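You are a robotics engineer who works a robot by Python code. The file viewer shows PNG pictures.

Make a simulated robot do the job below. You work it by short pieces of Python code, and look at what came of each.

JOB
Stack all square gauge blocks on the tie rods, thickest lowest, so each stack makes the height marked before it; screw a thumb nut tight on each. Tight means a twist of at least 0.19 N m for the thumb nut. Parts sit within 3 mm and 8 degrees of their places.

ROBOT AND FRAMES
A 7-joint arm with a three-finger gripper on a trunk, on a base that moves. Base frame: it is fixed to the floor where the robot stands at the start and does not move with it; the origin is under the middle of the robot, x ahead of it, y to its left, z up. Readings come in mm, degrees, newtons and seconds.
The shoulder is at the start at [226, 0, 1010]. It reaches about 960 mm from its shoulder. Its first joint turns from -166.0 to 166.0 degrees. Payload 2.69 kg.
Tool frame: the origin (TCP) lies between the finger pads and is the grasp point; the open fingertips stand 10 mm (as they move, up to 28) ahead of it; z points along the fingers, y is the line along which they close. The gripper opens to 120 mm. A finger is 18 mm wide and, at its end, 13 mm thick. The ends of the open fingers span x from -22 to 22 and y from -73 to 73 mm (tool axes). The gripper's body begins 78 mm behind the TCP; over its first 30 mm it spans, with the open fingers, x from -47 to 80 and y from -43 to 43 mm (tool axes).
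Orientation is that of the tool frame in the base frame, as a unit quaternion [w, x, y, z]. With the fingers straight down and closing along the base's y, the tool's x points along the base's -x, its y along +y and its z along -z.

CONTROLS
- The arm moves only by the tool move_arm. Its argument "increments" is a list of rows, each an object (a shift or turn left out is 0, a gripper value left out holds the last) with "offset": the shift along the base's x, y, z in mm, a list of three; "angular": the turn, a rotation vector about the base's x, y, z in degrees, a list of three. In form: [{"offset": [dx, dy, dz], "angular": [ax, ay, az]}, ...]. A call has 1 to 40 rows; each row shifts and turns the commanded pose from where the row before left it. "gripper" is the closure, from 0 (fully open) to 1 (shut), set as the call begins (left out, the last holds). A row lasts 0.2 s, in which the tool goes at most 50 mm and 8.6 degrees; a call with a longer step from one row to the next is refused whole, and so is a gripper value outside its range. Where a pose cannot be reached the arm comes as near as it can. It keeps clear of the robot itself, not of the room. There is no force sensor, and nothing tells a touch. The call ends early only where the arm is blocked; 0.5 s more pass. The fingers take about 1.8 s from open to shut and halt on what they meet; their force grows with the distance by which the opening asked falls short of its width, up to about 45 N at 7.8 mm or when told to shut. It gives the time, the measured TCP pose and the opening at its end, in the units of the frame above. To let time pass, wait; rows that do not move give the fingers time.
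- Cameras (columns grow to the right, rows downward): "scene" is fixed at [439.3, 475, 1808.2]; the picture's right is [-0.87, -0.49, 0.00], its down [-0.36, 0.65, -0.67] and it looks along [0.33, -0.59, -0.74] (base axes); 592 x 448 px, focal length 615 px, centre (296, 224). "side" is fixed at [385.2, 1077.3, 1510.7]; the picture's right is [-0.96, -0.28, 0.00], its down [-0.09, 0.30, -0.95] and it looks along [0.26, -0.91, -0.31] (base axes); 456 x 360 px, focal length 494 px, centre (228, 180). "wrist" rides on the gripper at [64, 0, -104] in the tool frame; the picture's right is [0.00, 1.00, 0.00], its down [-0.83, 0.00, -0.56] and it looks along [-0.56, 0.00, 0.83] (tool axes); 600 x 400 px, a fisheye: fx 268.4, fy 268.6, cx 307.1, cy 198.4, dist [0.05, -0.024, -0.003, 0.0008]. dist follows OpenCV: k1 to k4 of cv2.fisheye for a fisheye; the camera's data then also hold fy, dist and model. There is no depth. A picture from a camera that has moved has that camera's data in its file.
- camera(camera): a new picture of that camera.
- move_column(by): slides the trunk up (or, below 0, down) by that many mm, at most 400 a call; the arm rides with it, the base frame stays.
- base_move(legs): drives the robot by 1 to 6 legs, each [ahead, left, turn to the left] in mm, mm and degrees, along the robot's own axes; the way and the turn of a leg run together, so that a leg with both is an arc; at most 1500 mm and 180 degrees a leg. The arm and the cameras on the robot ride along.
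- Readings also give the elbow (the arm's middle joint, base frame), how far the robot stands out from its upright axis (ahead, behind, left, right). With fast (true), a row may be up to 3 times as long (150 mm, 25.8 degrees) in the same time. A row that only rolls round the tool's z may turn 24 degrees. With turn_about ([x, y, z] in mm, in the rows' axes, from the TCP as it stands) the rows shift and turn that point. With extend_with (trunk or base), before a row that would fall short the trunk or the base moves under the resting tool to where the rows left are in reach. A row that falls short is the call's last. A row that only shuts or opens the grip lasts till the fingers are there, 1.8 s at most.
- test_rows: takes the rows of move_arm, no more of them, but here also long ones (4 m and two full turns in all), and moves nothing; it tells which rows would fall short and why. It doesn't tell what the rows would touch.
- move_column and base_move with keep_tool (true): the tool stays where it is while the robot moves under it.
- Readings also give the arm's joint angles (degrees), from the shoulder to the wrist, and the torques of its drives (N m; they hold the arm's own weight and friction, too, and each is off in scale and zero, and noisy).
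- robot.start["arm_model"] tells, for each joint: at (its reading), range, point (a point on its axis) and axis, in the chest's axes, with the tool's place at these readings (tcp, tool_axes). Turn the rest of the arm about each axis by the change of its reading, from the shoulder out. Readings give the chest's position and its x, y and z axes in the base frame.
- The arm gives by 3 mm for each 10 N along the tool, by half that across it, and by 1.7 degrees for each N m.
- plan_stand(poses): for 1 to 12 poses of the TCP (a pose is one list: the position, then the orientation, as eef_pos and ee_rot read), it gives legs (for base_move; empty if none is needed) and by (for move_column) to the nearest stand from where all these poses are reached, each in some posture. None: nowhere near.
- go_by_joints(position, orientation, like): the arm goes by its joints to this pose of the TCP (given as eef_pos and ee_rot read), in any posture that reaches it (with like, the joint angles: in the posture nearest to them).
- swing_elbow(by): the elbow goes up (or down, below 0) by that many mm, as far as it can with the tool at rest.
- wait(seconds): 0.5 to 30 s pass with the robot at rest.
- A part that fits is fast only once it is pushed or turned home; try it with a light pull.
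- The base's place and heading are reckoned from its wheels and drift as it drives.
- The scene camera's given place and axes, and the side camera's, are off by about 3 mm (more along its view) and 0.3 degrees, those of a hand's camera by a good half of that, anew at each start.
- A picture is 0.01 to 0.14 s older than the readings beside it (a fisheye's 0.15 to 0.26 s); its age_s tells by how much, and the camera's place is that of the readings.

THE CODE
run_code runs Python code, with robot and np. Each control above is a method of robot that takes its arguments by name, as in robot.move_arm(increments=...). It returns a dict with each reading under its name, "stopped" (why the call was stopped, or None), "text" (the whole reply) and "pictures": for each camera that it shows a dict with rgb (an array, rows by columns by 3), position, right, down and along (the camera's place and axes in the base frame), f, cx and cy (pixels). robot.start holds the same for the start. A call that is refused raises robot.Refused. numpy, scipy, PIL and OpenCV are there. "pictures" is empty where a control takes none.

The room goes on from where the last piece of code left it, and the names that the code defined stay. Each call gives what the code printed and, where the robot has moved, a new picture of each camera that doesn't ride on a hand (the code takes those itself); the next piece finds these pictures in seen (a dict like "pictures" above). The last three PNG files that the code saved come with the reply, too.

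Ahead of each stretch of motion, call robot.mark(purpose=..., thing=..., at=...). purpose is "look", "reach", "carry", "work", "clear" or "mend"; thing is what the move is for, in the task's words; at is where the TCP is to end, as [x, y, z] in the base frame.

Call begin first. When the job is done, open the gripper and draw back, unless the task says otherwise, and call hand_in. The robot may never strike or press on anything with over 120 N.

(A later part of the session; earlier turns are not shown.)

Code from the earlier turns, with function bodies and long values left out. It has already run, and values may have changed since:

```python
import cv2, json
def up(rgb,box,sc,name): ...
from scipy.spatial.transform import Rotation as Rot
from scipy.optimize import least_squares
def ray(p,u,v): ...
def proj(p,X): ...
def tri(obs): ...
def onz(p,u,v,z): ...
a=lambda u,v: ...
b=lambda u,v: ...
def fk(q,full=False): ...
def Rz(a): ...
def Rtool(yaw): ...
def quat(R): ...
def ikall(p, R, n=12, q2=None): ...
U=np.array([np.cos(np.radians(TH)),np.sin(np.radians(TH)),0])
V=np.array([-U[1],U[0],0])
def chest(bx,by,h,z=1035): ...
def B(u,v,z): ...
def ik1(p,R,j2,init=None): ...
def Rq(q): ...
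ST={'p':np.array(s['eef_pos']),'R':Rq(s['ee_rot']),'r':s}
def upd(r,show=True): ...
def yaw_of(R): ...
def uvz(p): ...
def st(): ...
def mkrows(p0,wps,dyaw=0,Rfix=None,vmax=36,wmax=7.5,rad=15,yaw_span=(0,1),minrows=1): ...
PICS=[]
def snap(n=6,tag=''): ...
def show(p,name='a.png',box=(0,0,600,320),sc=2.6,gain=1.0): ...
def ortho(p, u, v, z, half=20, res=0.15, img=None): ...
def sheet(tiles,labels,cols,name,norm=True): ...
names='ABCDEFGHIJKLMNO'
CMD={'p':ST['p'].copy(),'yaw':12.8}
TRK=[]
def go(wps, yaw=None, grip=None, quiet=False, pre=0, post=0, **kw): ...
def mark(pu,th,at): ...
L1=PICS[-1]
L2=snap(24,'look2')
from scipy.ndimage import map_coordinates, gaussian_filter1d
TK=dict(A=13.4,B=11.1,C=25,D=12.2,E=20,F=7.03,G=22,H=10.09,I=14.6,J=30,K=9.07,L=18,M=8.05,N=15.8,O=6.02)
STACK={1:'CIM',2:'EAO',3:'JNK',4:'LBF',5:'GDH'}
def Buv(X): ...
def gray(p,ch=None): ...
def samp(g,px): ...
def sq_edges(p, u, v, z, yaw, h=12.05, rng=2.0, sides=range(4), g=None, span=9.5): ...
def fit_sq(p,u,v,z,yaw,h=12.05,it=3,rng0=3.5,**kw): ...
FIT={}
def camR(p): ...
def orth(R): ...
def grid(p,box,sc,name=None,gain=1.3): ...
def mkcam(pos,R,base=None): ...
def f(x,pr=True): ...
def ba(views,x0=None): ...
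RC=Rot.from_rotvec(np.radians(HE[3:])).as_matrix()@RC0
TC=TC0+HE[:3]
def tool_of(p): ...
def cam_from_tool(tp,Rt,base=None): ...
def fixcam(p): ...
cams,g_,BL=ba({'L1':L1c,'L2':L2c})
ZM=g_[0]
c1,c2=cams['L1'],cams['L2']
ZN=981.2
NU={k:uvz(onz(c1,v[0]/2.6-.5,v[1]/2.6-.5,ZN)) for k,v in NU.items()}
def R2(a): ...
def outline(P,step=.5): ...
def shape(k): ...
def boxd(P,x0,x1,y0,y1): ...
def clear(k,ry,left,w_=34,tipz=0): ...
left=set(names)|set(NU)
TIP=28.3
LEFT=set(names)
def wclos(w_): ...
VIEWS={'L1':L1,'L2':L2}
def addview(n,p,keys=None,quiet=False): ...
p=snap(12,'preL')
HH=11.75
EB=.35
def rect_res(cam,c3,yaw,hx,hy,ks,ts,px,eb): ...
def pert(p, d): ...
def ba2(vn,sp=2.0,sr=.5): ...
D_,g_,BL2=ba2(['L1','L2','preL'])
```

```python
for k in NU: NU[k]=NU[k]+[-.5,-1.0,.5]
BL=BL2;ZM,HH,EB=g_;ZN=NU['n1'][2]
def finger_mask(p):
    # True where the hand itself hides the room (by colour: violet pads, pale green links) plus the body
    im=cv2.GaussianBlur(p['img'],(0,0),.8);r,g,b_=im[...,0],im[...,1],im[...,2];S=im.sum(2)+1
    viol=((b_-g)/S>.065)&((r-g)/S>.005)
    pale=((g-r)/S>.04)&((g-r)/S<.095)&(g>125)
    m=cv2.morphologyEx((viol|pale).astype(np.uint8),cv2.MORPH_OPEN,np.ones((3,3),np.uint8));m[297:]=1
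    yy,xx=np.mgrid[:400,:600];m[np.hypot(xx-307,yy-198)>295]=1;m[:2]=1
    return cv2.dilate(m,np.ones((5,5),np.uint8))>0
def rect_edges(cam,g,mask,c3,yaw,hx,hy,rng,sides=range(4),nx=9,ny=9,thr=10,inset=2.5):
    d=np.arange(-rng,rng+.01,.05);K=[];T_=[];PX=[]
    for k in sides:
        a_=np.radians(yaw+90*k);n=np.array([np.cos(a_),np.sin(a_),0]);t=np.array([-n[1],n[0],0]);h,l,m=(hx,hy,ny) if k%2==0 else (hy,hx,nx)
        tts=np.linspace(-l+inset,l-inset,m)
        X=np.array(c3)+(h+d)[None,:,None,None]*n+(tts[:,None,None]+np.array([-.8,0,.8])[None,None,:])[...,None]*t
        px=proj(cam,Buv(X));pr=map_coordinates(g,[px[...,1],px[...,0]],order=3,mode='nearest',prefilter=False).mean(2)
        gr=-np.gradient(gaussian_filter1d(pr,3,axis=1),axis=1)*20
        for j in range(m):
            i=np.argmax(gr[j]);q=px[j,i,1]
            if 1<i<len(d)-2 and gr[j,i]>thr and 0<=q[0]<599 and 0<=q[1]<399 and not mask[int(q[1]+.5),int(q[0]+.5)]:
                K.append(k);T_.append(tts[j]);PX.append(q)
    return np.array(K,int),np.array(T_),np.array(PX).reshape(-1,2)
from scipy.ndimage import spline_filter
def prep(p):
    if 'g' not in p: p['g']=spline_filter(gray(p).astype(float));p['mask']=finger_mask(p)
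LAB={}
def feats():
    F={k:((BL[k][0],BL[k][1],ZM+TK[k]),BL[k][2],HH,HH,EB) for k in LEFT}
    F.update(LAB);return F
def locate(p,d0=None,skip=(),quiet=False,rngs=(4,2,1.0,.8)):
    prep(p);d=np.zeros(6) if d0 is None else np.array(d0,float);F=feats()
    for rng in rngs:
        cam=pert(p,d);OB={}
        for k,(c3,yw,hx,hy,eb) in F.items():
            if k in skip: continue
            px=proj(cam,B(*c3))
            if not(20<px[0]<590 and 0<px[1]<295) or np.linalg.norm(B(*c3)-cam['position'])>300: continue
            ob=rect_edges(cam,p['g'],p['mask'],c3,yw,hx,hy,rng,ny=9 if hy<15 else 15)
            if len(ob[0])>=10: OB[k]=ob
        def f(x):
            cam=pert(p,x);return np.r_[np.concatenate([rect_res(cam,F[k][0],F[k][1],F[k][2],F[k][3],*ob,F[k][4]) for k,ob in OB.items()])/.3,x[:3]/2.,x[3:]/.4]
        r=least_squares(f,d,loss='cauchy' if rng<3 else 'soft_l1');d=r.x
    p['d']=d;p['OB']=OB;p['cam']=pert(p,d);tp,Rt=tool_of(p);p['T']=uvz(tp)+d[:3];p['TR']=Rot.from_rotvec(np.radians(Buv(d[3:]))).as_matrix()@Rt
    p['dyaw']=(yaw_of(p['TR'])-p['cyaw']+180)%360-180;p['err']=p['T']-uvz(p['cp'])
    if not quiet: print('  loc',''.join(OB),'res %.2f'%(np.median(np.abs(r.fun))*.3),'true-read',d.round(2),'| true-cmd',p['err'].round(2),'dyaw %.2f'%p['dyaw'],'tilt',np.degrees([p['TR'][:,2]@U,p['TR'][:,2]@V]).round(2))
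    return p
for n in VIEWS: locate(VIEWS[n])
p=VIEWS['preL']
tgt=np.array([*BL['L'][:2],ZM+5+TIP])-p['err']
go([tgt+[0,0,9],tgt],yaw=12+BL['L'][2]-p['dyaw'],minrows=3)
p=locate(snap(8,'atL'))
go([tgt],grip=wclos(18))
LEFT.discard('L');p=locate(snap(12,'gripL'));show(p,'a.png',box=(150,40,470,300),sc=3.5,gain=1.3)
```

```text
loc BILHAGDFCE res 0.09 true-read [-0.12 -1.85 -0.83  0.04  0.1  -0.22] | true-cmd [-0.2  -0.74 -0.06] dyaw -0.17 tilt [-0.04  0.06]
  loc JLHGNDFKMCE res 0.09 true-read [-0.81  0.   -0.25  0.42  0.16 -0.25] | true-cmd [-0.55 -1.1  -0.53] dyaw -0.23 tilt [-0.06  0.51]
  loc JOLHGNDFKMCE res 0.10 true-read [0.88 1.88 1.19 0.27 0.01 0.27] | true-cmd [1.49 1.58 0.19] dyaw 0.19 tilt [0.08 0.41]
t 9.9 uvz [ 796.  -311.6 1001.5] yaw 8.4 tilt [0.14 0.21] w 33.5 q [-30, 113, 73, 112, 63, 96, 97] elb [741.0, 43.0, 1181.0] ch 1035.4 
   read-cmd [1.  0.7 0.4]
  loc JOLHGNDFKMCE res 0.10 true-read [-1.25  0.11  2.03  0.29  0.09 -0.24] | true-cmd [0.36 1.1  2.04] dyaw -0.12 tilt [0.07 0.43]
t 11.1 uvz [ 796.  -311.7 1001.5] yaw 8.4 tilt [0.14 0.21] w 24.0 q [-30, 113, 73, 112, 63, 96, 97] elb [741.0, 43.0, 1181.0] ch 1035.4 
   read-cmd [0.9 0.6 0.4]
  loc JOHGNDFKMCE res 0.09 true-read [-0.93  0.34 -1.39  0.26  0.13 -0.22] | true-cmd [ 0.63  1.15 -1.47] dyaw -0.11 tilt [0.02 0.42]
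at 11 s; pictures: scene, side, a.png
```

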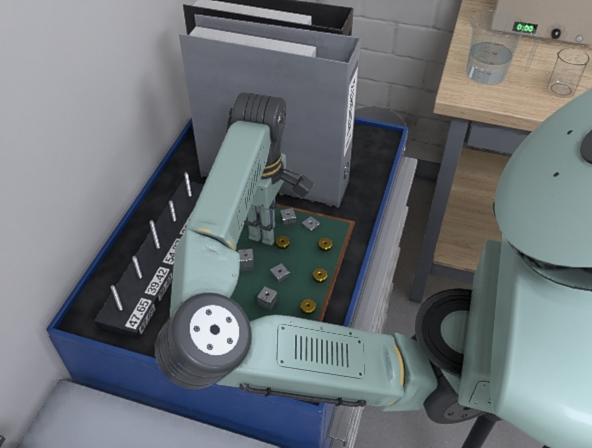

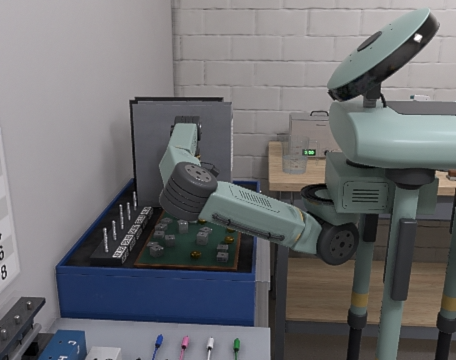

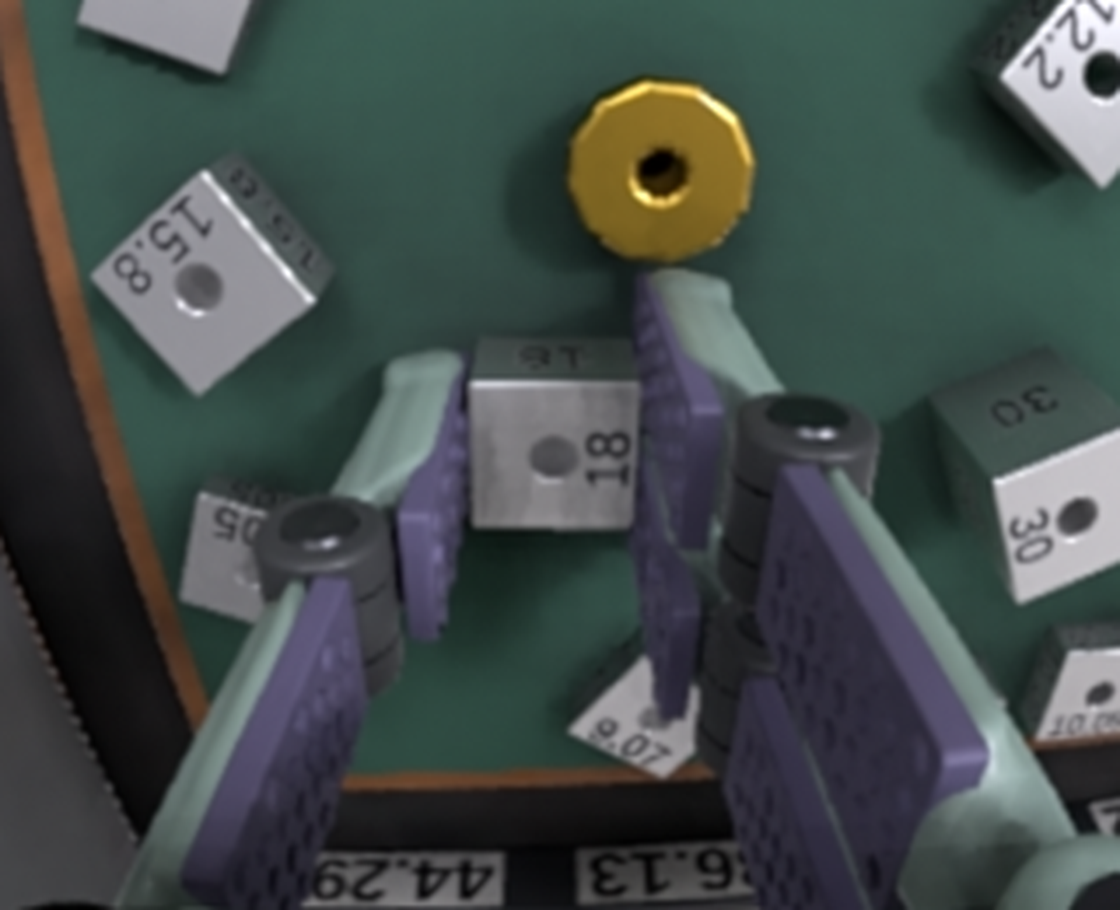

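```python
for i in range(3):
    r=robot.camera(camera='wrist');print(r['text'][:200],r['pictures']['wrist']['age_s'],r['pictures']['wrist']['position'])
    p=locate(snap(4,'gripL2'))
for p in PICS[-7:]: print(p['tag'],p['sd'],p['age_s'],uvz(p['position']).round(1),uvz(p['cam']['position']).round(1) if 'cam' in p else '')
```

```text
taken 0.247 [ 780.1 -149.8 1104.4]
  loc JOHGNDFKMCE res 0.09 true-read [-0.93  0.34 -1.39  0.26  0.13 -0.22] | true-cmd [ 0.63  1.15 -1.48] dyaw -0.11 tilt [0.02 0.42]
taken 0.247 [ 780.1 -149.8 1104.4]
  loc JOHGNDFKMCE res 0.10 true-read [-0.93  0.34 -1.38  0.26  0.13 -0.22] | true-cmd [ 0.63  1.16 -1.47] dyaw -0.11 tilt [0.01 0.42]
taken 0.247 [ 780.1 -149.8 1104.4]
  loc JOHGNDFKMCE res 0.10 true-read [-0.93  0.35 -1.38  0.26  0.12 -0.22] | true-cmd [ 0.63  1.16 -1.47] dyaw -0.11 tilt [0.02 0.42]
look2 3.644713878631592 0.218 [ 750.6 -303.1 1145.1] [ 752.9 -303.  1146.4]
preL 3.453542470932007 0.238 [ 733.6 -307.6 1122.4] [ 737.3 -306.1 1125. ]
atL 1.612807273864746 0.242 [ 731.9 -308.5 1104.5] [ 733.7 -308.3 1108.1]
gripL 2.4895148277282715 0.247 [ 731.9 -308.7 1104.4] [ 734.  -308.2 1104.6]
gripL2 3.846572160720825 0.247 [ 731.9 -308.7 1104.4] [ 734.  -308.2 1104.6]
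gripL2 1.9250948429107666 0.247 [ 731.9 -308.7 1104.4] [ 734.  -308.2 1104.6]
gripL2 1.5222201347351074 0.247 [ 731.9 -308.7 1104.4] [ 734.  -308.2 1104.6]
at 11 s; pictures: none, as the robot has not moved
```

```python
def inhand(p,k,ztop,x0=(0,0,0),quiet=False):
    # fit the held block's top face in the tool frame; uses a level stand-in world with the tool at the origin
    prep(p);cam=cam_from_tool(np.zeros(3),Rtool(12),p);x=np.array(x0,float);m0=np.zeros((400,600),bool)
    for rng in (3,1.2,.8):
        ob=rect_edges(cam,p['g'],m0,(x[0],x[1],-ztop),x[2],HH,HH,rng,thr=6)
        r=least_squares(lambda y:rect_res(cam,(y[0],y[1],-ztop),y[2],HH,HH,*ob,EB)/.3,x,loss='soft_l1');x=r.x
    if not quiet: print('  inhand',k,'du,dv,yaw',x.round(2),'ztop %.1f'%ztop,'side res',[round(float(np.median(r.fun[ob[0]==j])*.3),2) for j in range(4)],len(ob[0]))
    return x
p=PICS[-1];ZT=p['T'][2]-(ZM+TK['L']);IH=inhand(p,'L',ZT);print(p['T'],BL['L'])
mark('carry','gauge block 18',(959,-287,1012))
c0=uvz(CMD['p'])
go([(c0[0],c0[1],1050),(922,-288,1074)],yaw=12,rad=25,post=2)
p=locate(snap(12,'nearR4'));VIEWS['nearR4']=p;inhand(p,'L',ZT);show(p,'a.png',gain=1.2)
```

```text
inhand L du,dv,yaw [ 0.98  0.1  -0.05] ztop 13.6 side res [0.01, -0.18, 0.01, -0.18] 36
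[ 795.66891577 -311.15845583  999.67629836] [ 796.52571897 -310.73593653   -3.45544007]
t 13.4 uvz [ 921.6 -286.2 1074.4] yaw 12.2 tilt [0.02 0.23] w 24.0 q [-24, 115, 76, 83, 66, 106, 115] elb [749.0, 10.0, 1199.0] ch 1036.1 
   read-cmd [-0.4  1.8  0.4]
  loc IHGFKE res 0.11 true-read [-3.04 -1.16  0.03 -0.   -0.38 -0.33] | true-cmd [-2.47  1.12  0.61] dyaw -0.09 tilt [0.35 0.22]
  inhand L du,dv,yaw [0.96 0.09 0.02] ztop 13.6 side res [0.01, -0.18, 0.0, -0.09] 36
at 13 s; pictures: scene, side, a.png
```

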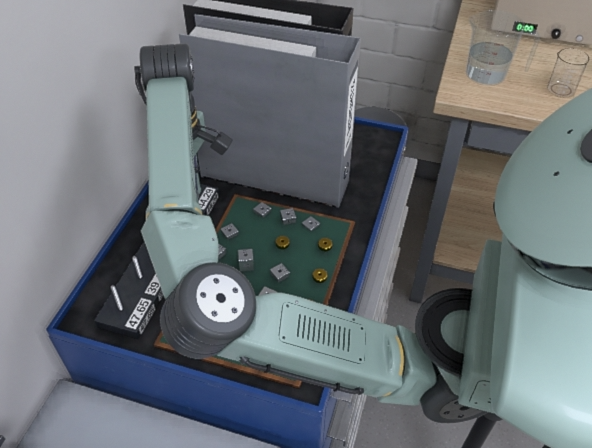

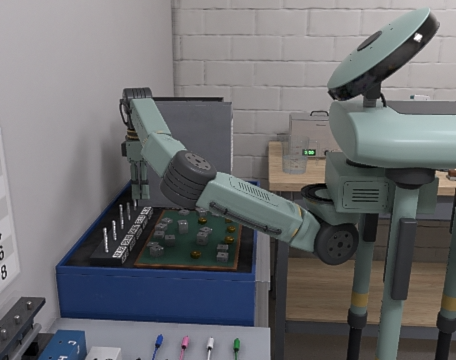

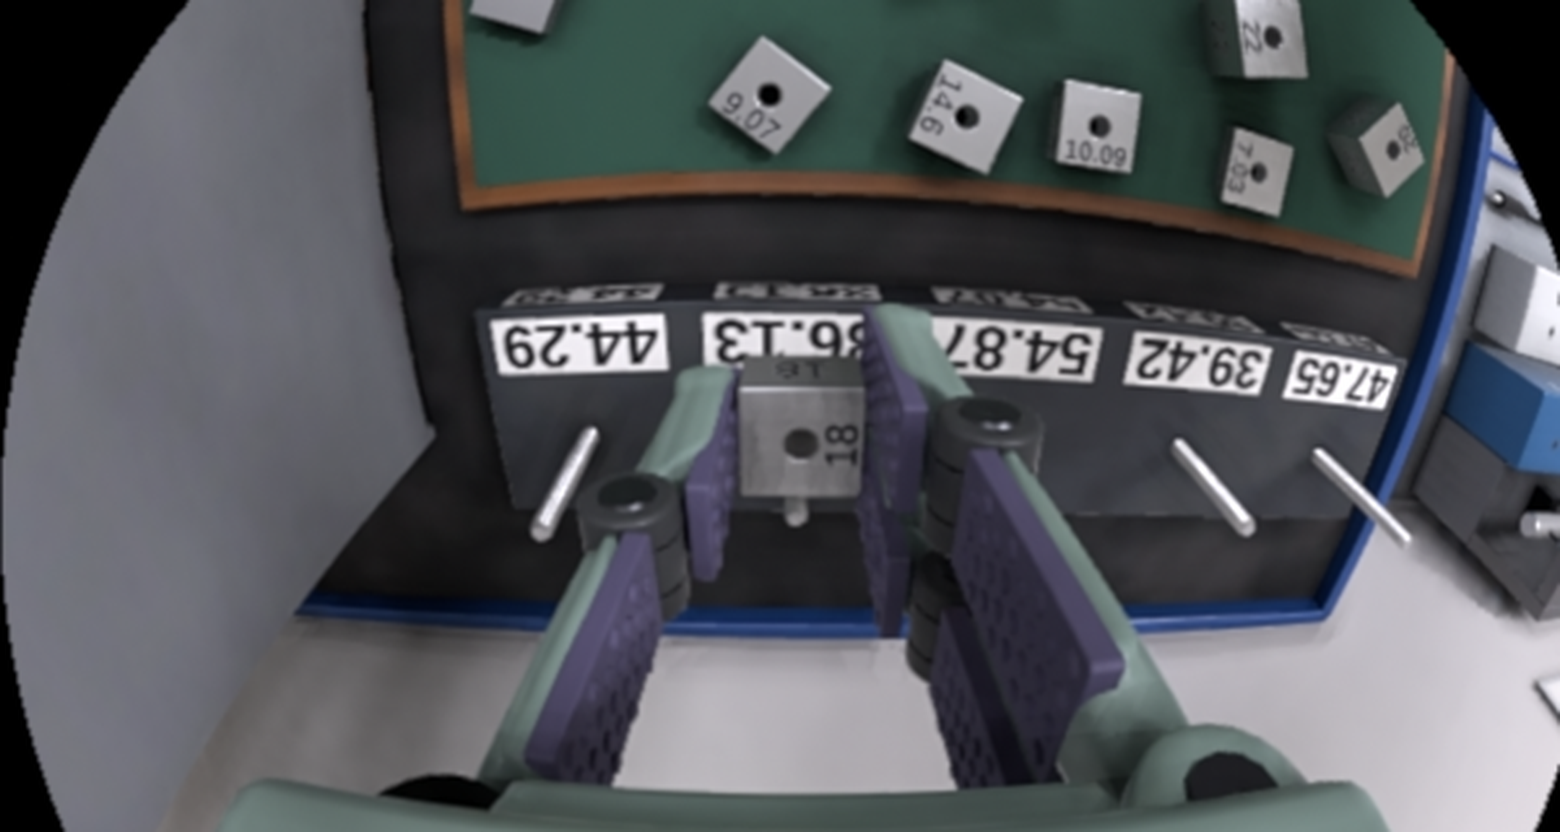

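```python
pn=VIEWS['nearR4'];VIEWS['gripL']=[q for q in PICS if q['tag']=='gripL'][0]
f26=lambda x,y:(x/2.6-.5,y/2.6-.5)
print('lab corners',uvz(tri([(pn['cam'],*f26(668,370)),(VIEWS['L2']['cam'],*f26(720,688))])[0]).round(1),uvz(tri([(pn['cam'],*f26(1284,399)),(VIEWS['L2']['cam'],*f26(1254,672))])[0]).round(1))
for z in (980,):
    for uv in [(490,319),(666,314),(668,370),(497,374),(1295,351),(1400,364),(1384,410),(1284,399),(592,432),(1179,443),(1319,453)]: print(uv,uvz(onz(pn['cam'],*f26(*uv),z)).round(1))
grid(pn,(180,100,400,220),6,'a.png',1.3);grid(pn,(400,100,570,220),7,'b.png',1.3)
```

```text
lab corners [ 938.5 -327.4  978.6] [ 942.1 -109.4  976.3]
(490, 319) [ 918.7 -383.   980. ]
(666, 314) [ 919.9 -326.6  980. ]
(668, 370) [ 938.  -327.4  980. ]
(497, 374) [ 937.4 -384.2  980. ]
(1295, 351) [ 921.9 -114.3  980. ]
(1400, 364) [920.7 -56.8 980. ]
(1384, 410) [940.8 -57.  980. ]
(1284, 399) [ 940.6 -112.7  980. ]
(592, 432) [ 959.2 -354.8  980. ]
(1179, 443) [ 960.6 -153.3  980. ]
(1319, 453) [961.8 -85.4 980. ]
at 13 s; pictures: a.png, b.png
```

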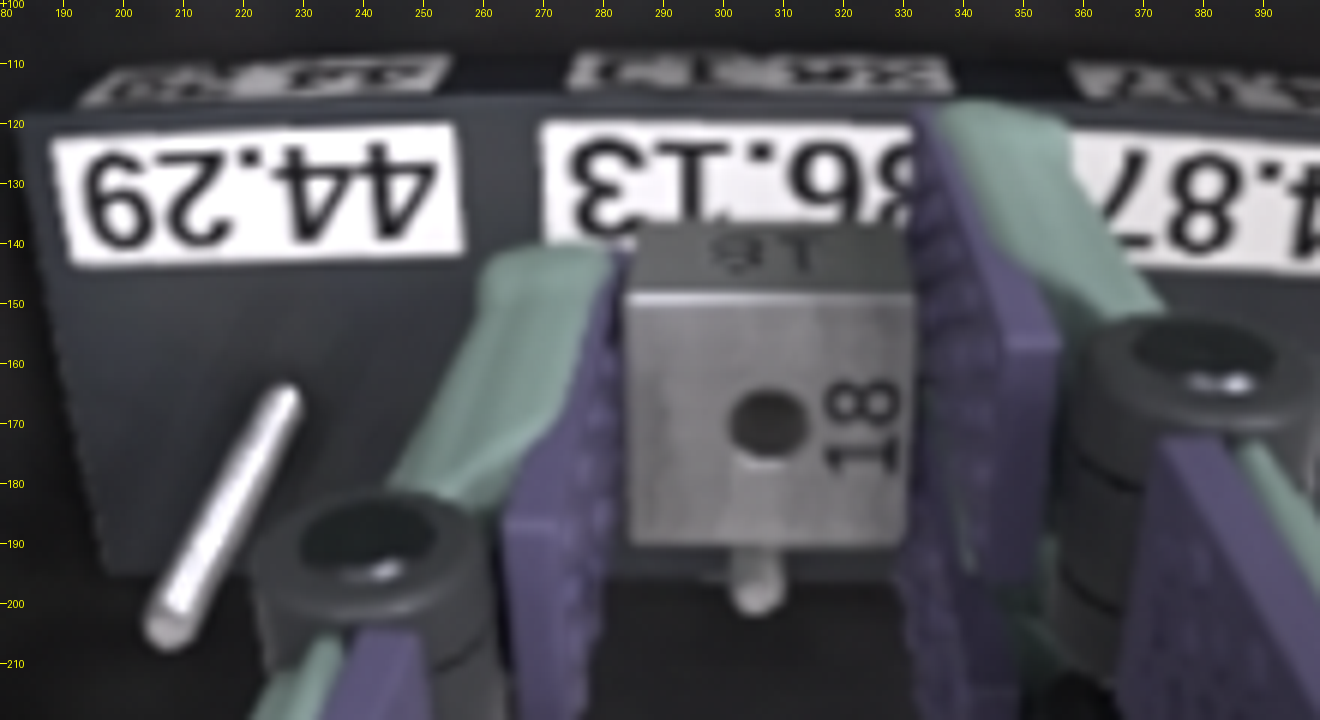

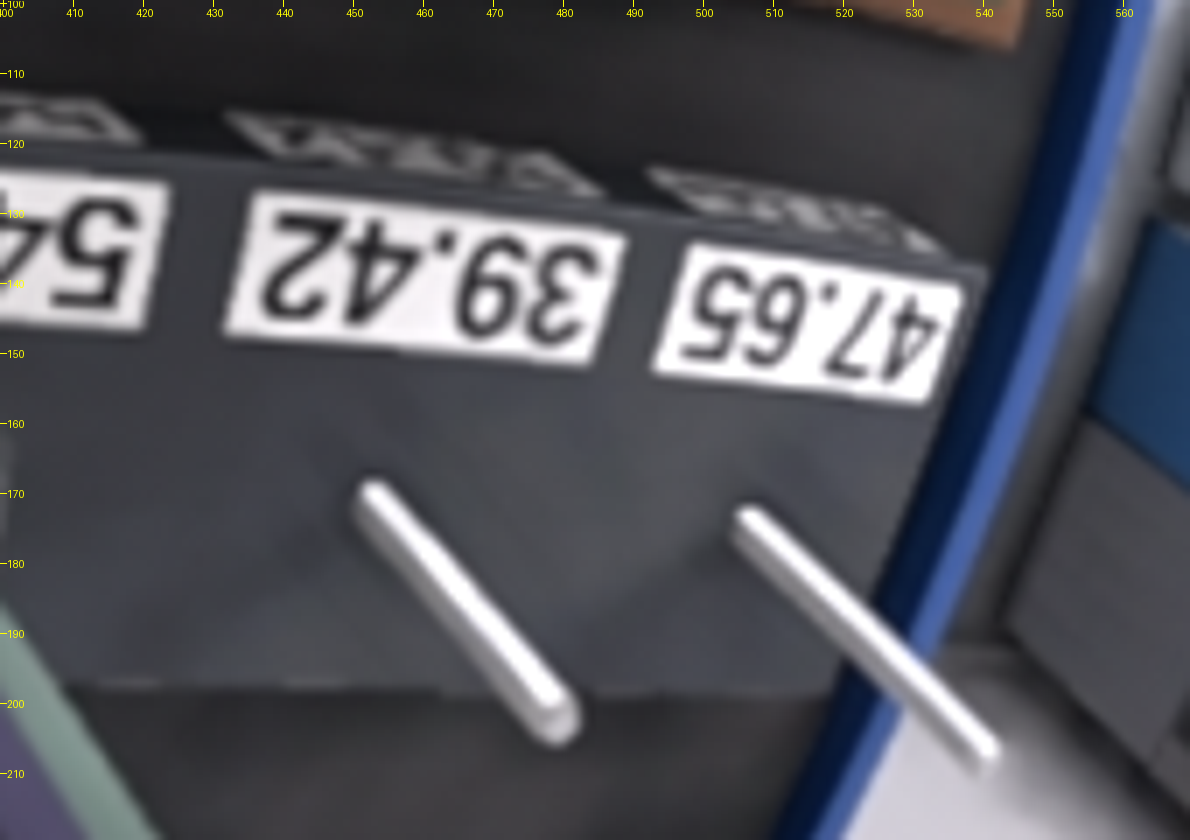

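```python
PL=np.array([930.3,-220.,-0.6,979.0,67.6,9.4,28.5,0.3,30.5,0.0])  # label-row u, v, yaw, z, pitch, hx, hy, edge bias, rod du, rod dv
def plate(PL):
    Rm=R2(PL[2]);L={};Rd={}
    for i in range(1,6):
        c=PL[:2]+Rm@[0,(3-i)*PL[4]];L[str(i)]=((c[0],c[1],PL[3]),PL[2],PL[5],PL[6],PL[7]);Rd[i]=c+Rm@PL[8:10]
    return L,Rd
LAB,ROD=plate(PL)
RTOP={1:1039.,2:1030.,3:1046.,4:1027.,5:1035.}
def rod_obs(p,i,zs,rng=5.0):
    cam=p['cam'];out=[];d=np.arange(-rng,rng+.01,.05)
    g=spline_filter(np.sqrt(gray(p).astype(float)+5))
    for z in zs:
        c=B(*ROD[i],z);vd=c-cam['position'];n=np.cross(vd,[0,0,1]);n/=np.linalg.norm(n)
        X=c+d[:,None,None]*n+np.array([-1,0,1.])[None,:,None]*np.array([0,0,1.]);px=proj(cam,X)
        q=px[len(d)//2,1]
        if not(0<q[0]<599 and 0<q[1]<399) or p['mask'][int(q[1]),int(q[0])]: continue
        pr=map_coordinates(g,[px[...,1],px[...,0]],order=3,prefilter=False).mean(1)
        bl,br=pr[:10].mean(),pr[-10:].mean();pk=pr.max()
        if pk-max(bl,br)<2.5: continue
        # outermost crossings at a fixed fraction of the local edge height
        gr=np.gradient(gaussian_filter1d(pr,3));m=len(d)//2
        def edge(gg):
            th=.3*gg.max();j=np.argmax(gg>th)
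            while j<len(gg)-1 and gg[j+1]>gg[j]: j+=1
            return j
        a_=edge(gr[:m]);b_=len(d)-1-edge(-gr[:m:-1])
        out.append((z,proj(cam,c+n*(d[a_]+d[b_])/2),(d[a_]+d[b_])/2,d[b_]-d[a_]))
    return out
RO={}
def ba3(vn,sp=1.5,sr=.3):
    global BL,ZM,HH,EB,PL,LAB,ROD
    keys=sorted({k for n in vn for k in VIEWS[n]['OB'] if k in TK});o=6*len(vn)
    def f(x,split=False):
        g=x[o:o+3];pl=x[o+3:o+13];bl=x[o+13:].reshape(-1,3);L,Rd=plate(pl);res=[];rr=[]
        for i,n in enumerate(vn):
            cam=pert(VIEWS[n],x[6*i:6*i+6])
            for k,ob in VIEWS[n]['OB'].items():
                if k in TK: u,v,yw=bl[keys.index(k)];res.append(rect_res(cam,(u,v,g[0]+TK[k]),yw,g[1],g[1],*ob,g[2])/.35)
                elif k in L: res.append(rect_res(cam,*L[k][:4],*ob,L[k][4])/.35)
            for j,ob in RO.get(n,{}).items():
                zs=np.array([e[0] for e in ob]);px=np.array([e[1] for e in ob]);X=Buv(np.c_[np.tile(Rd[j],(len(zs),1)),zs])
                p0=proj(cam,X);tt=proj(cam,X+[0,0,1])-p0;nn=np.stack([tt[:,1],-tt[:,0]],1);nn/=np.linalg.norm(nn,axis=1)[:,None]
                e=((px-p0)*nn).sum(1);res.append(e/.5);rr.append((n,j,round(float(np.median(e)),2)))
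        d=x[:o].reshape(-1,6)
        if split: return rr
        return np.r_[np.concatenate(res),(d[:,:3]/sp).ravel(),(d[:,3:]/sr).ravel(),(pl[7]-.3)/.2,pl[9]/.3]
    x0=np.r_[np.concatenate([VIEWS[n]['d'] for n in vn]),ZM,HH,EB,PL,np.concatenate([BL[k] for k in keys])]
    r=least_squares(f,x0,loss='soft_l1',x_scale='jac',max_nfev=25);x=r.x
    ZM,HH,EB=x[o:o+3];PL=x[o+3:o+13];LAB,ROD=plate(PL);BL.update(dict(zip(keys,x[o+13:].reshape(-1,3))))
    for i,n in enumerate(vn):
        p=VIEWS[n];setpose(p,x[6*i:6*i+6]);print(n,''.join(p['OB']),'true-read',p['d'].round(2),'true-cmd',p['err'].round(2))
    print('g',x[o:o+3].round(2),'PL',PL.round(2),'res',round(np.median(np.abs(r.fun))*.35,3));print({i:ROD[i].round(2).tolist() for i in ROD},f(x,True))
def setpose(p,d):
    p['d']=d;p['cam']=pert(p,d);tp,Rt=tool_of(p);p['T']=uvz(tp)+d[:3];p['TR']=Rot.from_rotvec(np.radians(Buv(d[3:]))).as_matrix()@Rt
    p['dyaw']=(yaw_of(p['TR'])-p['cyaw']+180)%360-180;p['err']=p['T']-uvz(p['cp'])
def reobs(n,rngs=(1.5,1.0),skip=()):
    global LEFT
    p=VIEWS[n];L0=LEFT;LEFT=p.setdefault('left',set(LEFT));locate(p,p.get('d'),rngs=rngs,quiet=True,skip=skip);LEFT=L0
for n in('L1','L2','preL'): VIEWS[n]['left']=set(names)
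vn=['L1','L2','preL','gripL','nearR4']
for it in range(3):
    for n in vn:
        reobs(n,rngs=(1.8,1.2) if it==0 else (1.0,))
    pn=VIEWS['nearR4'];RO['nearR4']={i:rod_obs(pn,i,np.arange(984,zt,4)) for i,zt in((1,1008),(2,1024),(5,1030))}
    RO['nearR4'][4]=rod_obs(pn,4,[1019,1021,1023])
    RO['L2']={i:rod_obs(VIEWS['L2'],i,np.arange(983,1004,4),6) for i in (4,5,1)}
    for n in RO: RO[n]={i:o for i,o in RO[n].items() if o}
    ba3(vn)
for n in RO:
    for i in RO[n]: print(n,i,[(round(e[2],1),round(e[3],1)) for e in RO[n][i]])
```

```text
L1 BILHAGDFCE true-read [-0.   -1.27 -0.45 -0.05  0.21 -0.13] true-cmd [-0.08 -0.16  0.32]
L2 JLHGNDFKMCE2345 true-read [ 0.11  0.17  0.42  0.31  0.27 -0.02] true-cmd [ 0.37 -0.93  0.14]
preL JOLHGNDFKMCE245 true-read [1.66 1.95 1.82 0.15 0.06 0.46] true-cmd [2.26 1.65 0.82]
gripL JOHNDFKMCGE2 true-read [-0.18  0.32 -0.9   0.19  0.17 -0.03] true-cmd [ 1.38  1.13 -0.99]
nearR4 IHFKGE12345 true-read [-1.44 -0.79 -0.37  0.12 -0.04 -0.08] true-cmd [-0.87  1.49  0.2 ]
g [967.98  11.76   0.31] PL [ 930.9  -219.45   -0.28  979.2    67.58    8.82   27.7     0.45   32.04    0.2 ] res 0.094
{1: [963.6, -84.24], 2: [963.27, -151.83], 3: [962.94, -219.41], 4: [962.61, -286.99], 5: [962.28, -354.57]} [('L2', 4, -0.38), ('L2', 5, 0.18), ('L2', 1, -0.02), ('nearR4', 1, 0.09), ('nearR4', 2, 0.03), ('nearR4', 5, 0.01), ('nearR4', 4, -0.15)]
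L1 BILHAGDFCE true-read [-0.   -1.27 -0.41 -0.05  0.21 -0.14] true-cmd [-0.08 -0.16  0.36]
L2 JLHGNDFKMCE2345 true-read [ 0.1   0.17  0.44  0.32  0.27 -0.03] true-cmd [ 0.36 -0.93  0.16]
preL JOLHGNDFKMCE245 true-read [1.65 1.95 1.83 0.16 0.06 0.47] true-cmd [2.26 1.65 0.83]
gripL JOHNDFKMCGE2 true-read [-0.19  0.33 -0.87  0.2   0.18 -0.03] true-cmd [ 1.37  1.14 -0.96]
nearR4 IHFKGE12345 true-read [-1.39 -0.81 -0.45  0.13  0.   -0.07] true-cmd [-0.83  1.47  0.12]
g [968.03  11.77   0.3 ] PL [ 930.82 -219.47   -0.28  979.26   67.55    8.96   27.83    0.26   32.04    0.17] res 0.086
{1: [963.5, -84.36], 2: [963.18, -151.91], 3: [962.85, -219.46], 4: [962.53, -287.01], 5: [962.2, -354.56]} [('L2', 4, -0.39), ('L2', 5, 0.28), ('L2', 1, -0.0), ('nearR4', 1, 0.09), ('nearR4', 2, 0.01), ('nearR4', 5, -0.11), ('nearR4', 4, -0.05)]
L1 BILHAGDFCE true-read [ 0.01 -1.31 -0.42 -0.05  0.21 -0.14] true-cmd [-0.07 -0.2   0.35]
L2 JLHGNDFKMCE2345 true-read [ 0.1   0.17  0.43  0.32  0.28 -0.02] true-cmd [ 0.36 -0.93  0.16]
preL JOLHGNDFKMCE245 true-read [1.64 1.96 1.84 0.16 0.06 0.46] true-cmd [2.25 1.66 0.84]
gripL JOHNDFKMCGE2 true-read [-0.2   0.34 -0.86  0.19  0.18 -0.03] true-cmd [ 1.37  1.15 -0.95]
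nearR4 IHFKGE12345 true-read [-1.4  -0.8  -0.45  0.13  0.01 -0.07] true-cmd [-0.84  1.48  0.12]
g [968.07  11.76   0.3 ] PL [ 930.77 -219.49   -0.27  979.29   67.54    8.9    27.76    0.35   32.04    0.17] res 0.091
{1: [963.45, -84.4], 2: [963.13, -151.93], 3: [962.81, -219.47], 4: [962.48, -287.01], 5: [962.16, -354.54]} [('L2', 4, -0.41), ('L2', 5, 0.29), ('L2', 1, -0.02), ('nearR4', 1, 0.09), ('nearR4', 2, 0.02), ('nearR4', 5, -0.1), ('nearR4', 4, -0.04)]
nearR4 1 [(np.float64(-0.2), np.float64(6.7)), (np.float64(-0.1), np.float64(6.6)), (np.float64(-0.1), np.float64(6.6)), (np.float64(-0.1), np.float64(6.4)), (np.float64(-0.1), np.float64(6.3)), (np.float64(-0.1), np.float64(6.3))]
nearR4 2 [(np.float64(-0.0), np.float64(6.4)), (np.float64(-0.0), np.float64(6.3)), (np.float64(-0.1), np.float64(6.3)), (np.float64(-0.1), np.float64(6.3)), (np.float64(-0.1), np.float64(6.3)), (np.float64(-0.0), np.float64(6.1)), (np.float64(-0.0), np.float64(6.0)), (np.float64(0.0), np.float64(6.2)), (np.float64(0.0), np.float64(6.2)), (np.float64(0.2), np.float64(6.4))]
nearR4 5 [(np.float64(0.2), np.float64(6.0)), (np.float64(0.1), np.float64(6.0)), (np.float64(0.2), np.float64(6.2)), (np.float64(0.2), np.float64(6.6)), (np.float64(0.1), np.float64(6.5)), (np.float64(0.0), np.float64(6.2)), (np.float64(-0.3), np.float64(5.7)), (np.float64(-0.3), np.float64(5.7)), (np.float64(-0.2), np.float64(5.5)), (np.float64(-0.3), np.float64(5.5)), (np.float64(-0.3), np.float64(5.4)), (np.float64(0.2), np.float64(6.7))]
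nearR4 4 [(np.float64(0.1), np.float64(6.2)), (np.float64(0.0), np.float64(6.2)), (np.float64(-0.1), np.float64(6.3))]
L2 4 [(np.float64(-0.0), np.float64(5.6)), (np.float64(0.3), np.float64(6.0)), (np.float64(0.4), np.float64(6.0)), (np.float64(0.5), np.float64(6.0))]
L2 5 [(np.float64(-0.3), np.float64(4.0)), (np.float64(-0.3), np.float64(5.1)), (np.float64(-0.2), np.float64(4.5)), (np.float64(-0.2), np.float64(3.6)), (np.float64(-0.5), np.float64(4.8))]
L2 1 [(np.float64(-0.0), np.float64(6.4)), (np.float64(-0.1), np.float64(6.4)), (np.float64(0.0), np.float64(6.4)), (np.float64(-0.1), np.float64(6.3)), (np.float64(0.1), np.float64(6.6)), (np.float64(0.0), np.float64(6.8))]
at 13 s; pictures: none, as the robot has not moved
```

```python
def tipz(p,i,px):
    zs=np.arange(1000,1060,.1);q=proj(p['cam'],Buv(np.c_[np.tile(ROD[i],(len(zs),1)),zs]));e=np.linalg.norm(q-px,axis=1);return zs[e.argmin()].round(1),e.min().round(2)
for i,px in {4:(305.3,197.7),5:(207.7,203.7),2:(479,202.3),1:(541,207.5)}.items():
    z,e=tipz(pn,i,px);print(i,z,e,round(z-PL[3]-sum(TK[c] for c in STACK[i]),1));RTOP[i]=z
pg=VIEWS['gripL'];ZT=pg['T'][2]-(ZM+TK['L']);IH=inhand(pn,'L',ZT)
def held(p,IH,zdepth):
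    # world uvz of the held part's axis at that depth ahead of the TCP
    return p['T']+uvz(p['TR']@np.array([-IH[0],IH[1],zdepth]))
print(held(pn,IH,ZT+18))
```

```text
4 1024.6 0.52 9.2
5 1033.3 0.2 9.7
2 1028.5 0.03 9.8
1 1037.2 1.09 10.3
  inhand L du,dv,yaw [1.22 0.09 0.05] ztop 14.1 side res [-0.06, -0.21, -0.01, -0.09] 36
[ 922.35577887 -286.22341239 1041.99812014]
at 13 s; pictures: none, as the robot has not moved
```

```python
HT={i:sum(TK[c] for c in STACK[i]) for i in STACK};RTOP={i:PL[3]+HT[i]+10 for i in STACK}
def aim(p,i,IH,zd,zb):
    # command that puts the held part's axis point (zd ahead of the TCP) on rod i at height zb
    return uvz(p['cp'])+np.array([*ROD[i],zb])-held(p,IH,zd)
t_=aim(pn,4,IH,ZT+18,RTOP[4]+4)
go([t_+[0,0,10],t_],yaw=12+PL[2]-pn['dyaw']-IH[2],rad=8,post=2,vmax=20)
p=locate(snap(12,'hovL'));VIEWS['hovL']=p;p['left']=set(LEFT);IH=inhand(p,'L',ZT)
print('hole - rod',(held(p,IH,ZT+18)-[*ROD[4],RTOP[4]]).round(2))
print([(round(e[2],2),round(e[3],1)) for e in rod_obs(p,4,np.arange(983,1000,3))])
grid(p,(170,20,450,220),5,'a.png',1.2)
```

```text
t 14.8 uvz [ 960.6 -287.2 1061.8] yaw 11.7 tilt [0.13 0.1 ] w 24.0 q [-20, 114, 79, 76, 69, 106, 121] elb [758.0, -9.0, 1188.0] ch 1036.1 
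   read-cmd [-1.5  1.6  0.4]
  loc F12345 res 0.07 true-read [-1.32 -0.08 -0.61  0.15 -0.04 -0.12] | true-cmd [-1.38  1.55 -0.01] dyaw 0.17 tilt [0.07 0.29]
  inhand L du,dv,yaw [1.24 0.1  0.02] ztop 14.1 side res [-0.05, -0.2, -0.01, -0.1] 36
hole - rod [-0.46  0.02  3.87]
[(np.float64(0.17), np.float64(6.3)), (np.float64(0.2), np.float64(6.5)), (np.float64(0.2), np.float64(6.4)), (np.float64(0.22), np.float64(6.3)), (np.float64(0.32), np.float64(6.0)), (np.float64(0.57), np.float64(5.1))]
at 15 s; pictures: scene, side, a.png
```

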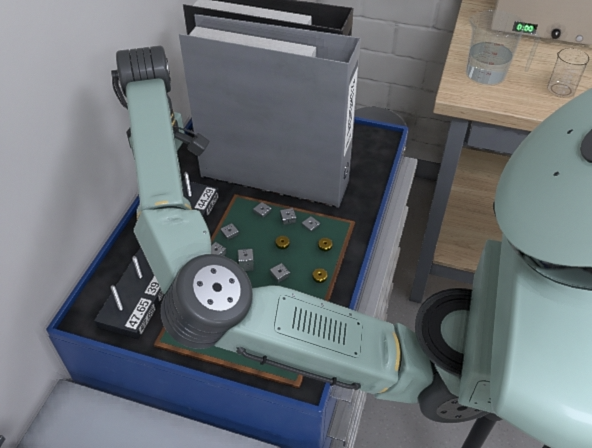

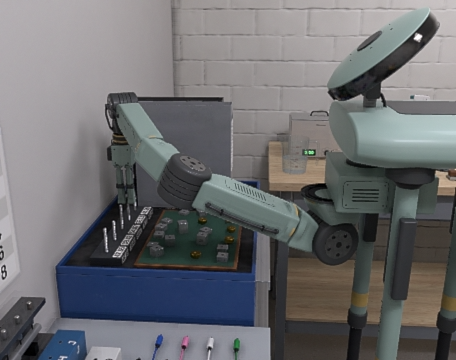

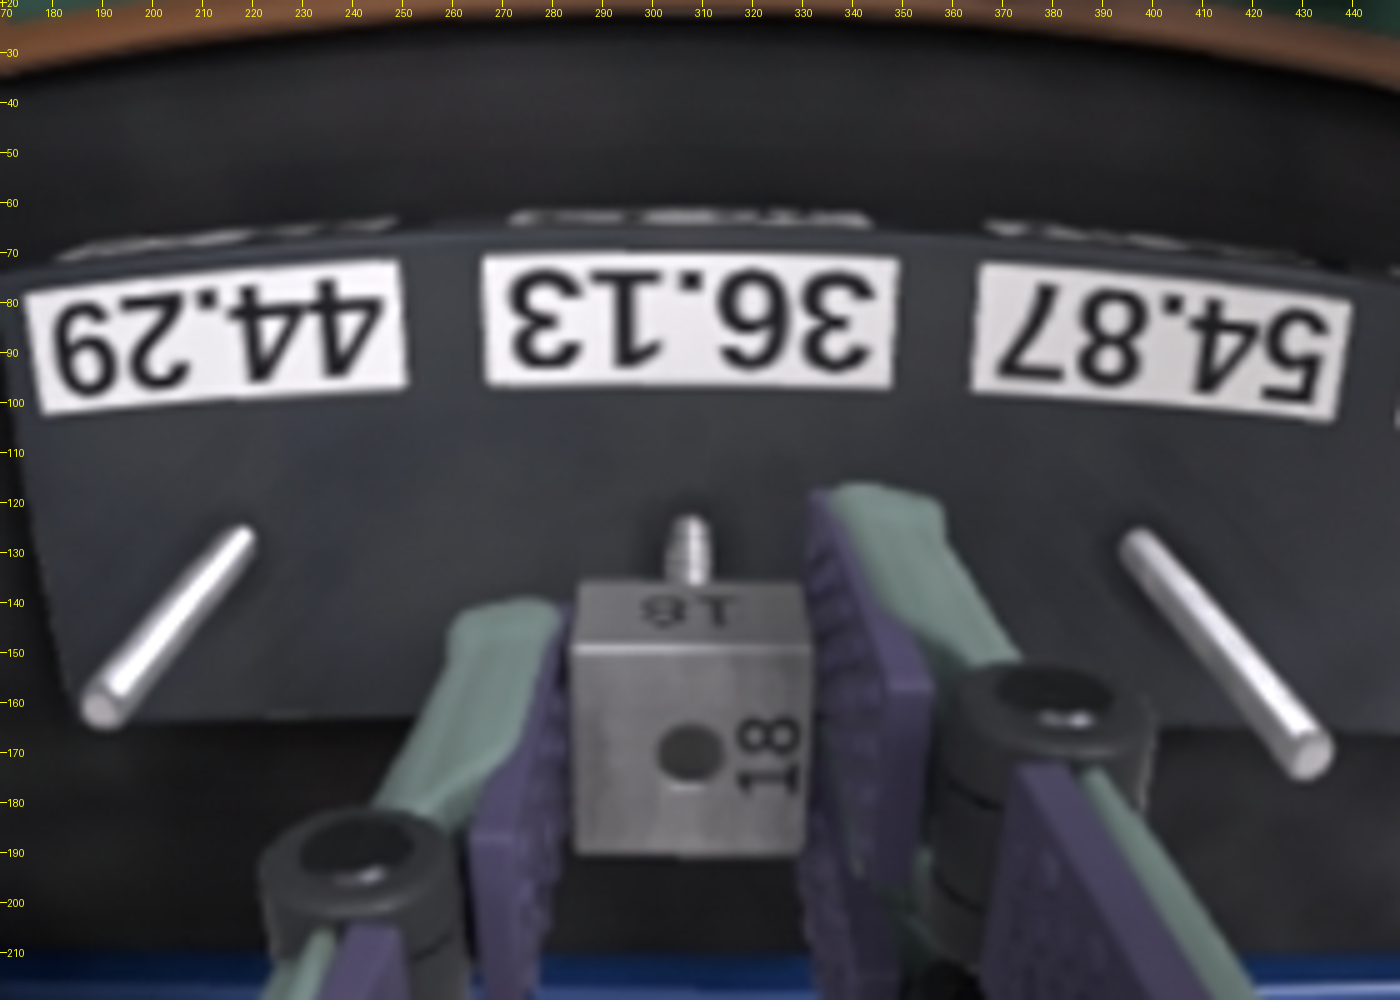

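```python
vn=['L1','L2','preL','gripL','nearR4','hovL']
ph=VIEWS['hovL']
for it in range(2):
    reobs('hovL',(1.0,));RO['hovL']={i:rod_obs(ph,i,np.arange(984,zt,4)) for i,zt in((3,1040),(5,1030),(4,994),(2,1024))}
    RO['hovL']={i:o for i,o in RO['hovL'].items() if o}
    ba3(vn)
RTOP={i:PL[3]+HT[i]+10 for i in STACK}
print(tipz(ph,5,(189.7,160.7)),tipz(ph,3,(430.5,169.3)),RTOP)
ZT=pg['T'][2]-(ZM+TK['L']);IH=inhand(ph,'L',ZT)
ct=mkcam(TC,RC);print('hole',onz(ct,307.1,170.1,ZT).round(2),'front bottom',onz(ct,307,135.7,ZT+18).round(2),'back top',onz(ct,307,189.8,ZT).round(2))
print('hole - rod',(held(ph,IH,ZT+18)-[*ROD[4],RTOP[4]]).round(2))
```

```text
L1 BILHAGDFCE true-read [ 0.12 -1.22 -0.31 -0.05  0.21 -0.11] true-cmd [ 0.03 -0.11  0.46]
L2 JLHGNDFKMCE2345 true-read [0.34 0.15 0.55 0.31 0.27 0.  ] true-cmd [ 0.6  -0.96  0.27]
preL JOLHGNDFKMCE245 true-read [1.88 1.92 1.94 0.16 0.06 0.49] true-cmd [2.49 1.62 0.94]
gripL JOHNDFKMCGE2 true-read [ 0.04  0.3  -0.78  0.19  0.17 -0.  ] true-cmd [ 1.6   1.11 -0.87]
nearR4 IHFKGE12345 true-read [-1.11 -0.76 -0.27  0.12 -0.01 -0.05] true-cmd [-0.54  1.52  0.3 ]
hovL F12345 true-read [-0.9   0.   -0.46  0.13 -0.02 -0.1 ] true-cmd [-0.97  1.63  0.14]
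g [968.05  11.78   0.3 ] PL [ 931.15 -219.38   -0.25  979.26   67.6     8.93   27.81    0.32   31.99    0.14] res 0.087
{1: [963.73, -84.17], 2: [963.44, -151.77], 3: [963.15, -219.38], 4: [962.86, -286.98], 5: [962.57, -354.58]} [('L2', 4, -0.39), ('L2', 5, 0.33), ('L2', 1, -0.06), ('nearR4', 1, 0.04), ('nearR4', 2, -0.02), ('nearR4', 5, -0.05), ('nearR4', 4, -0.01), ('hovL', 3, 0.02), ('hovL', 5, -0.01), ('hovL', 4, -0.25), ('hovL', 2, 0.11)]
L1 BILHAGDFCE true-read [ 0.12 -1.22 -0.31 -0.05  0.21 -0.11] true-cmd [ 0.03 -0.11  0.46]
L2 JLHGNDFKMCE2345 true-read [0.34 0.15 0.55 0.31 0.27 0.  ] true-cmd [ 0.6  -0.96  0.28]
preL JOLHGNDFKMCE245 true-read [1.88 1.92 1.94 0.16 0.06 0.49] true-cmd [2.48 1.62 0.94]
gripL JOHNDFKMCGE2 true-read [ 0.04  0.3  -0.78  0.19  0.18 -0.  ] true-cmd [ 1.6   1.11 -0.86]
nearR4 IHFKGE12345 true-read [-1.11 -0.77 -0.27  0.12 -0.01 -0.05] true-cmd [-0.54  1.52  0.3 ]
hovL F12345 true-read [-0.9   0.01 -0.47  0.13 -0.01 -0.1 ] true-cmd [-0.96  1.64  0.14]
g [968.05  11.78   0.3 ] PL [ 931.15 -219.39   -0.24  979.26   67.6     8.93   27.81    0.32   32.      0.14] res 0.087
{1: [963.72, -84.18], 2: [963.43, -151.78], 3: [963.14, -219.38], 4: [962.85, -286.98], 5: [962.56, -354.58]} [('L2', 4, -0.39), ('L2', 5, 0.33), ('L2', 1, -0.06), ('nearR4', 1, 0.05), ('nearR4', 2, -0.02), ('nearR4', 5, -0.05), ('nearR4', 4, -0.01), ('hovL', 3, 0.03), ('hovL', 5, -0.01), ('hovL', 4, -0.25), ('hovL', 2, 0.1)]
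(np.float64(1033.9), np.float64(0.53)) (np.float64(1043.0), np.float64(0.14)) {1: np.float64(1036.9107909095717), 2: np.float64(1028.6807909095714), 3: np.float64(1044.1307909095715), 4: np.float64(1025.3907909095715), 5: np.float64(1033.5507909095716)}
  inhand L du,dv,yaw [1.29 0.1  0.01] ztop 14.2 side res [-0.05, -0.19, -0.01, -0.1] 36
hole [-1.2  -0.21 14.22] front bottom [10.36 -0.38 32.22] back top [-12.83  -0.18  14.22]
hole - rod [-0.37  0.08  3.95]
at 15 s; pictures: none, as the robot has not moved
```

```python
t_=aim(ph,4,IH,ZT+18,RTOP[4]-6)
go([t_+[0,0,7],t_],rad=2,post=2,vmax=5)
p=locate(snap(8,'inL'));IH2=inhand(p,'L',ZT);print('hole - rod',(held(p,IH2,ZT+18)-[*ROD[4],RTOP[4]]).round(2),ST['r']['joint torques'],TRK[-2][4]['joint torques'])
```

```text
t 15.6 uvz [ 962.5 -287.6 1052.4] yaw 11.7 tilt [0.02 0.23] w 24.0 q [-21, 113, 79, 76, 70, 105, 120] elb [763.0, -9.0, 1183.0] ch 1036.1 
   read-cmd [0.  1.3 0.9]
  loc F12345 res 0.07 true-read [-0.61  0.09 -0.9   0.13  0.03  0.03] | true-cmd [-1.27  1.04  0.71] dyaw 0.20 tilt [-0.04  0.31]
  inhand L du,dv,yaw [1.29 0.09 0.09] ztop 14.2 side res [0.01, -0.18, -0.0, -0.11] 36
hole - rod [-0.35 -0.57 -5.43] [-1.09, 18.24, -9.41, -3.48, 0.04, -0.36, -0.13] [-1.55, 17.77, -9.21, -3.76, 0.08, -0.05, -0.15]
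at 16 s; pictures: scene, side
```

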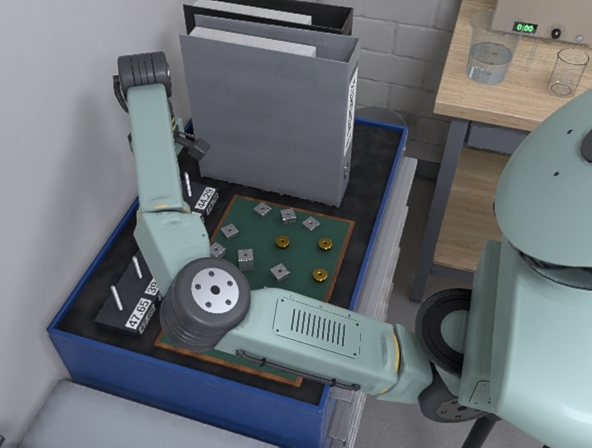

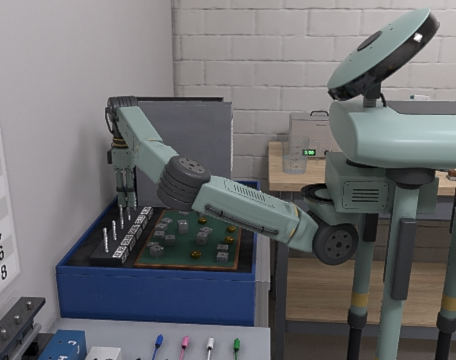

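```python
t_=aim(p,4,IH2,ZT+18,PL[3]-.2)
go([t_+[0,0,30],t_],rad=2,post=2,vmax=12)
p=locate(snap(8,'downL'));IH2=inhand(p,'L',ZT);print('hole - rod',(held(p,IH2,ZT+18)-[*ROD[4],PL[3]]).round(2),ST['r']['joint torques'])
grid(p,(170,60,450,260),4,'a.png',1.2)
```

```text
t 17.3 uvz [ 963.  -289.  1011.5] yaw 11.7 tilt [0.14 0.22] w 24.0 q [-22, 110, 81, 81, 72, 102, 119] elb [767.0, 3.0, 1164.0] ch 1036.2 
   read-cmd [ 0.2 -0.8  0.9]
  loc F12345 res 0.07 true-read [-0.42  0.1  -0.7   0.02 -0.01 -0.01] | true-cmd [-1.13  0.6   0.48] dyaw 0.19 tilt [0.06 0.27]
  inhand L du,dv,yaw [1.25 0.12 0.18] ztop 14.2 side res [0.0, -0.2, -0.01, -0.2] 34
hole - rod [ 0.16 -0.44 -0.43] [-1.7, 17.44, -9.0, -3.54, 0.22, -0.05, -0.14]
at 17 s; pictures: scene, side, a.png
```

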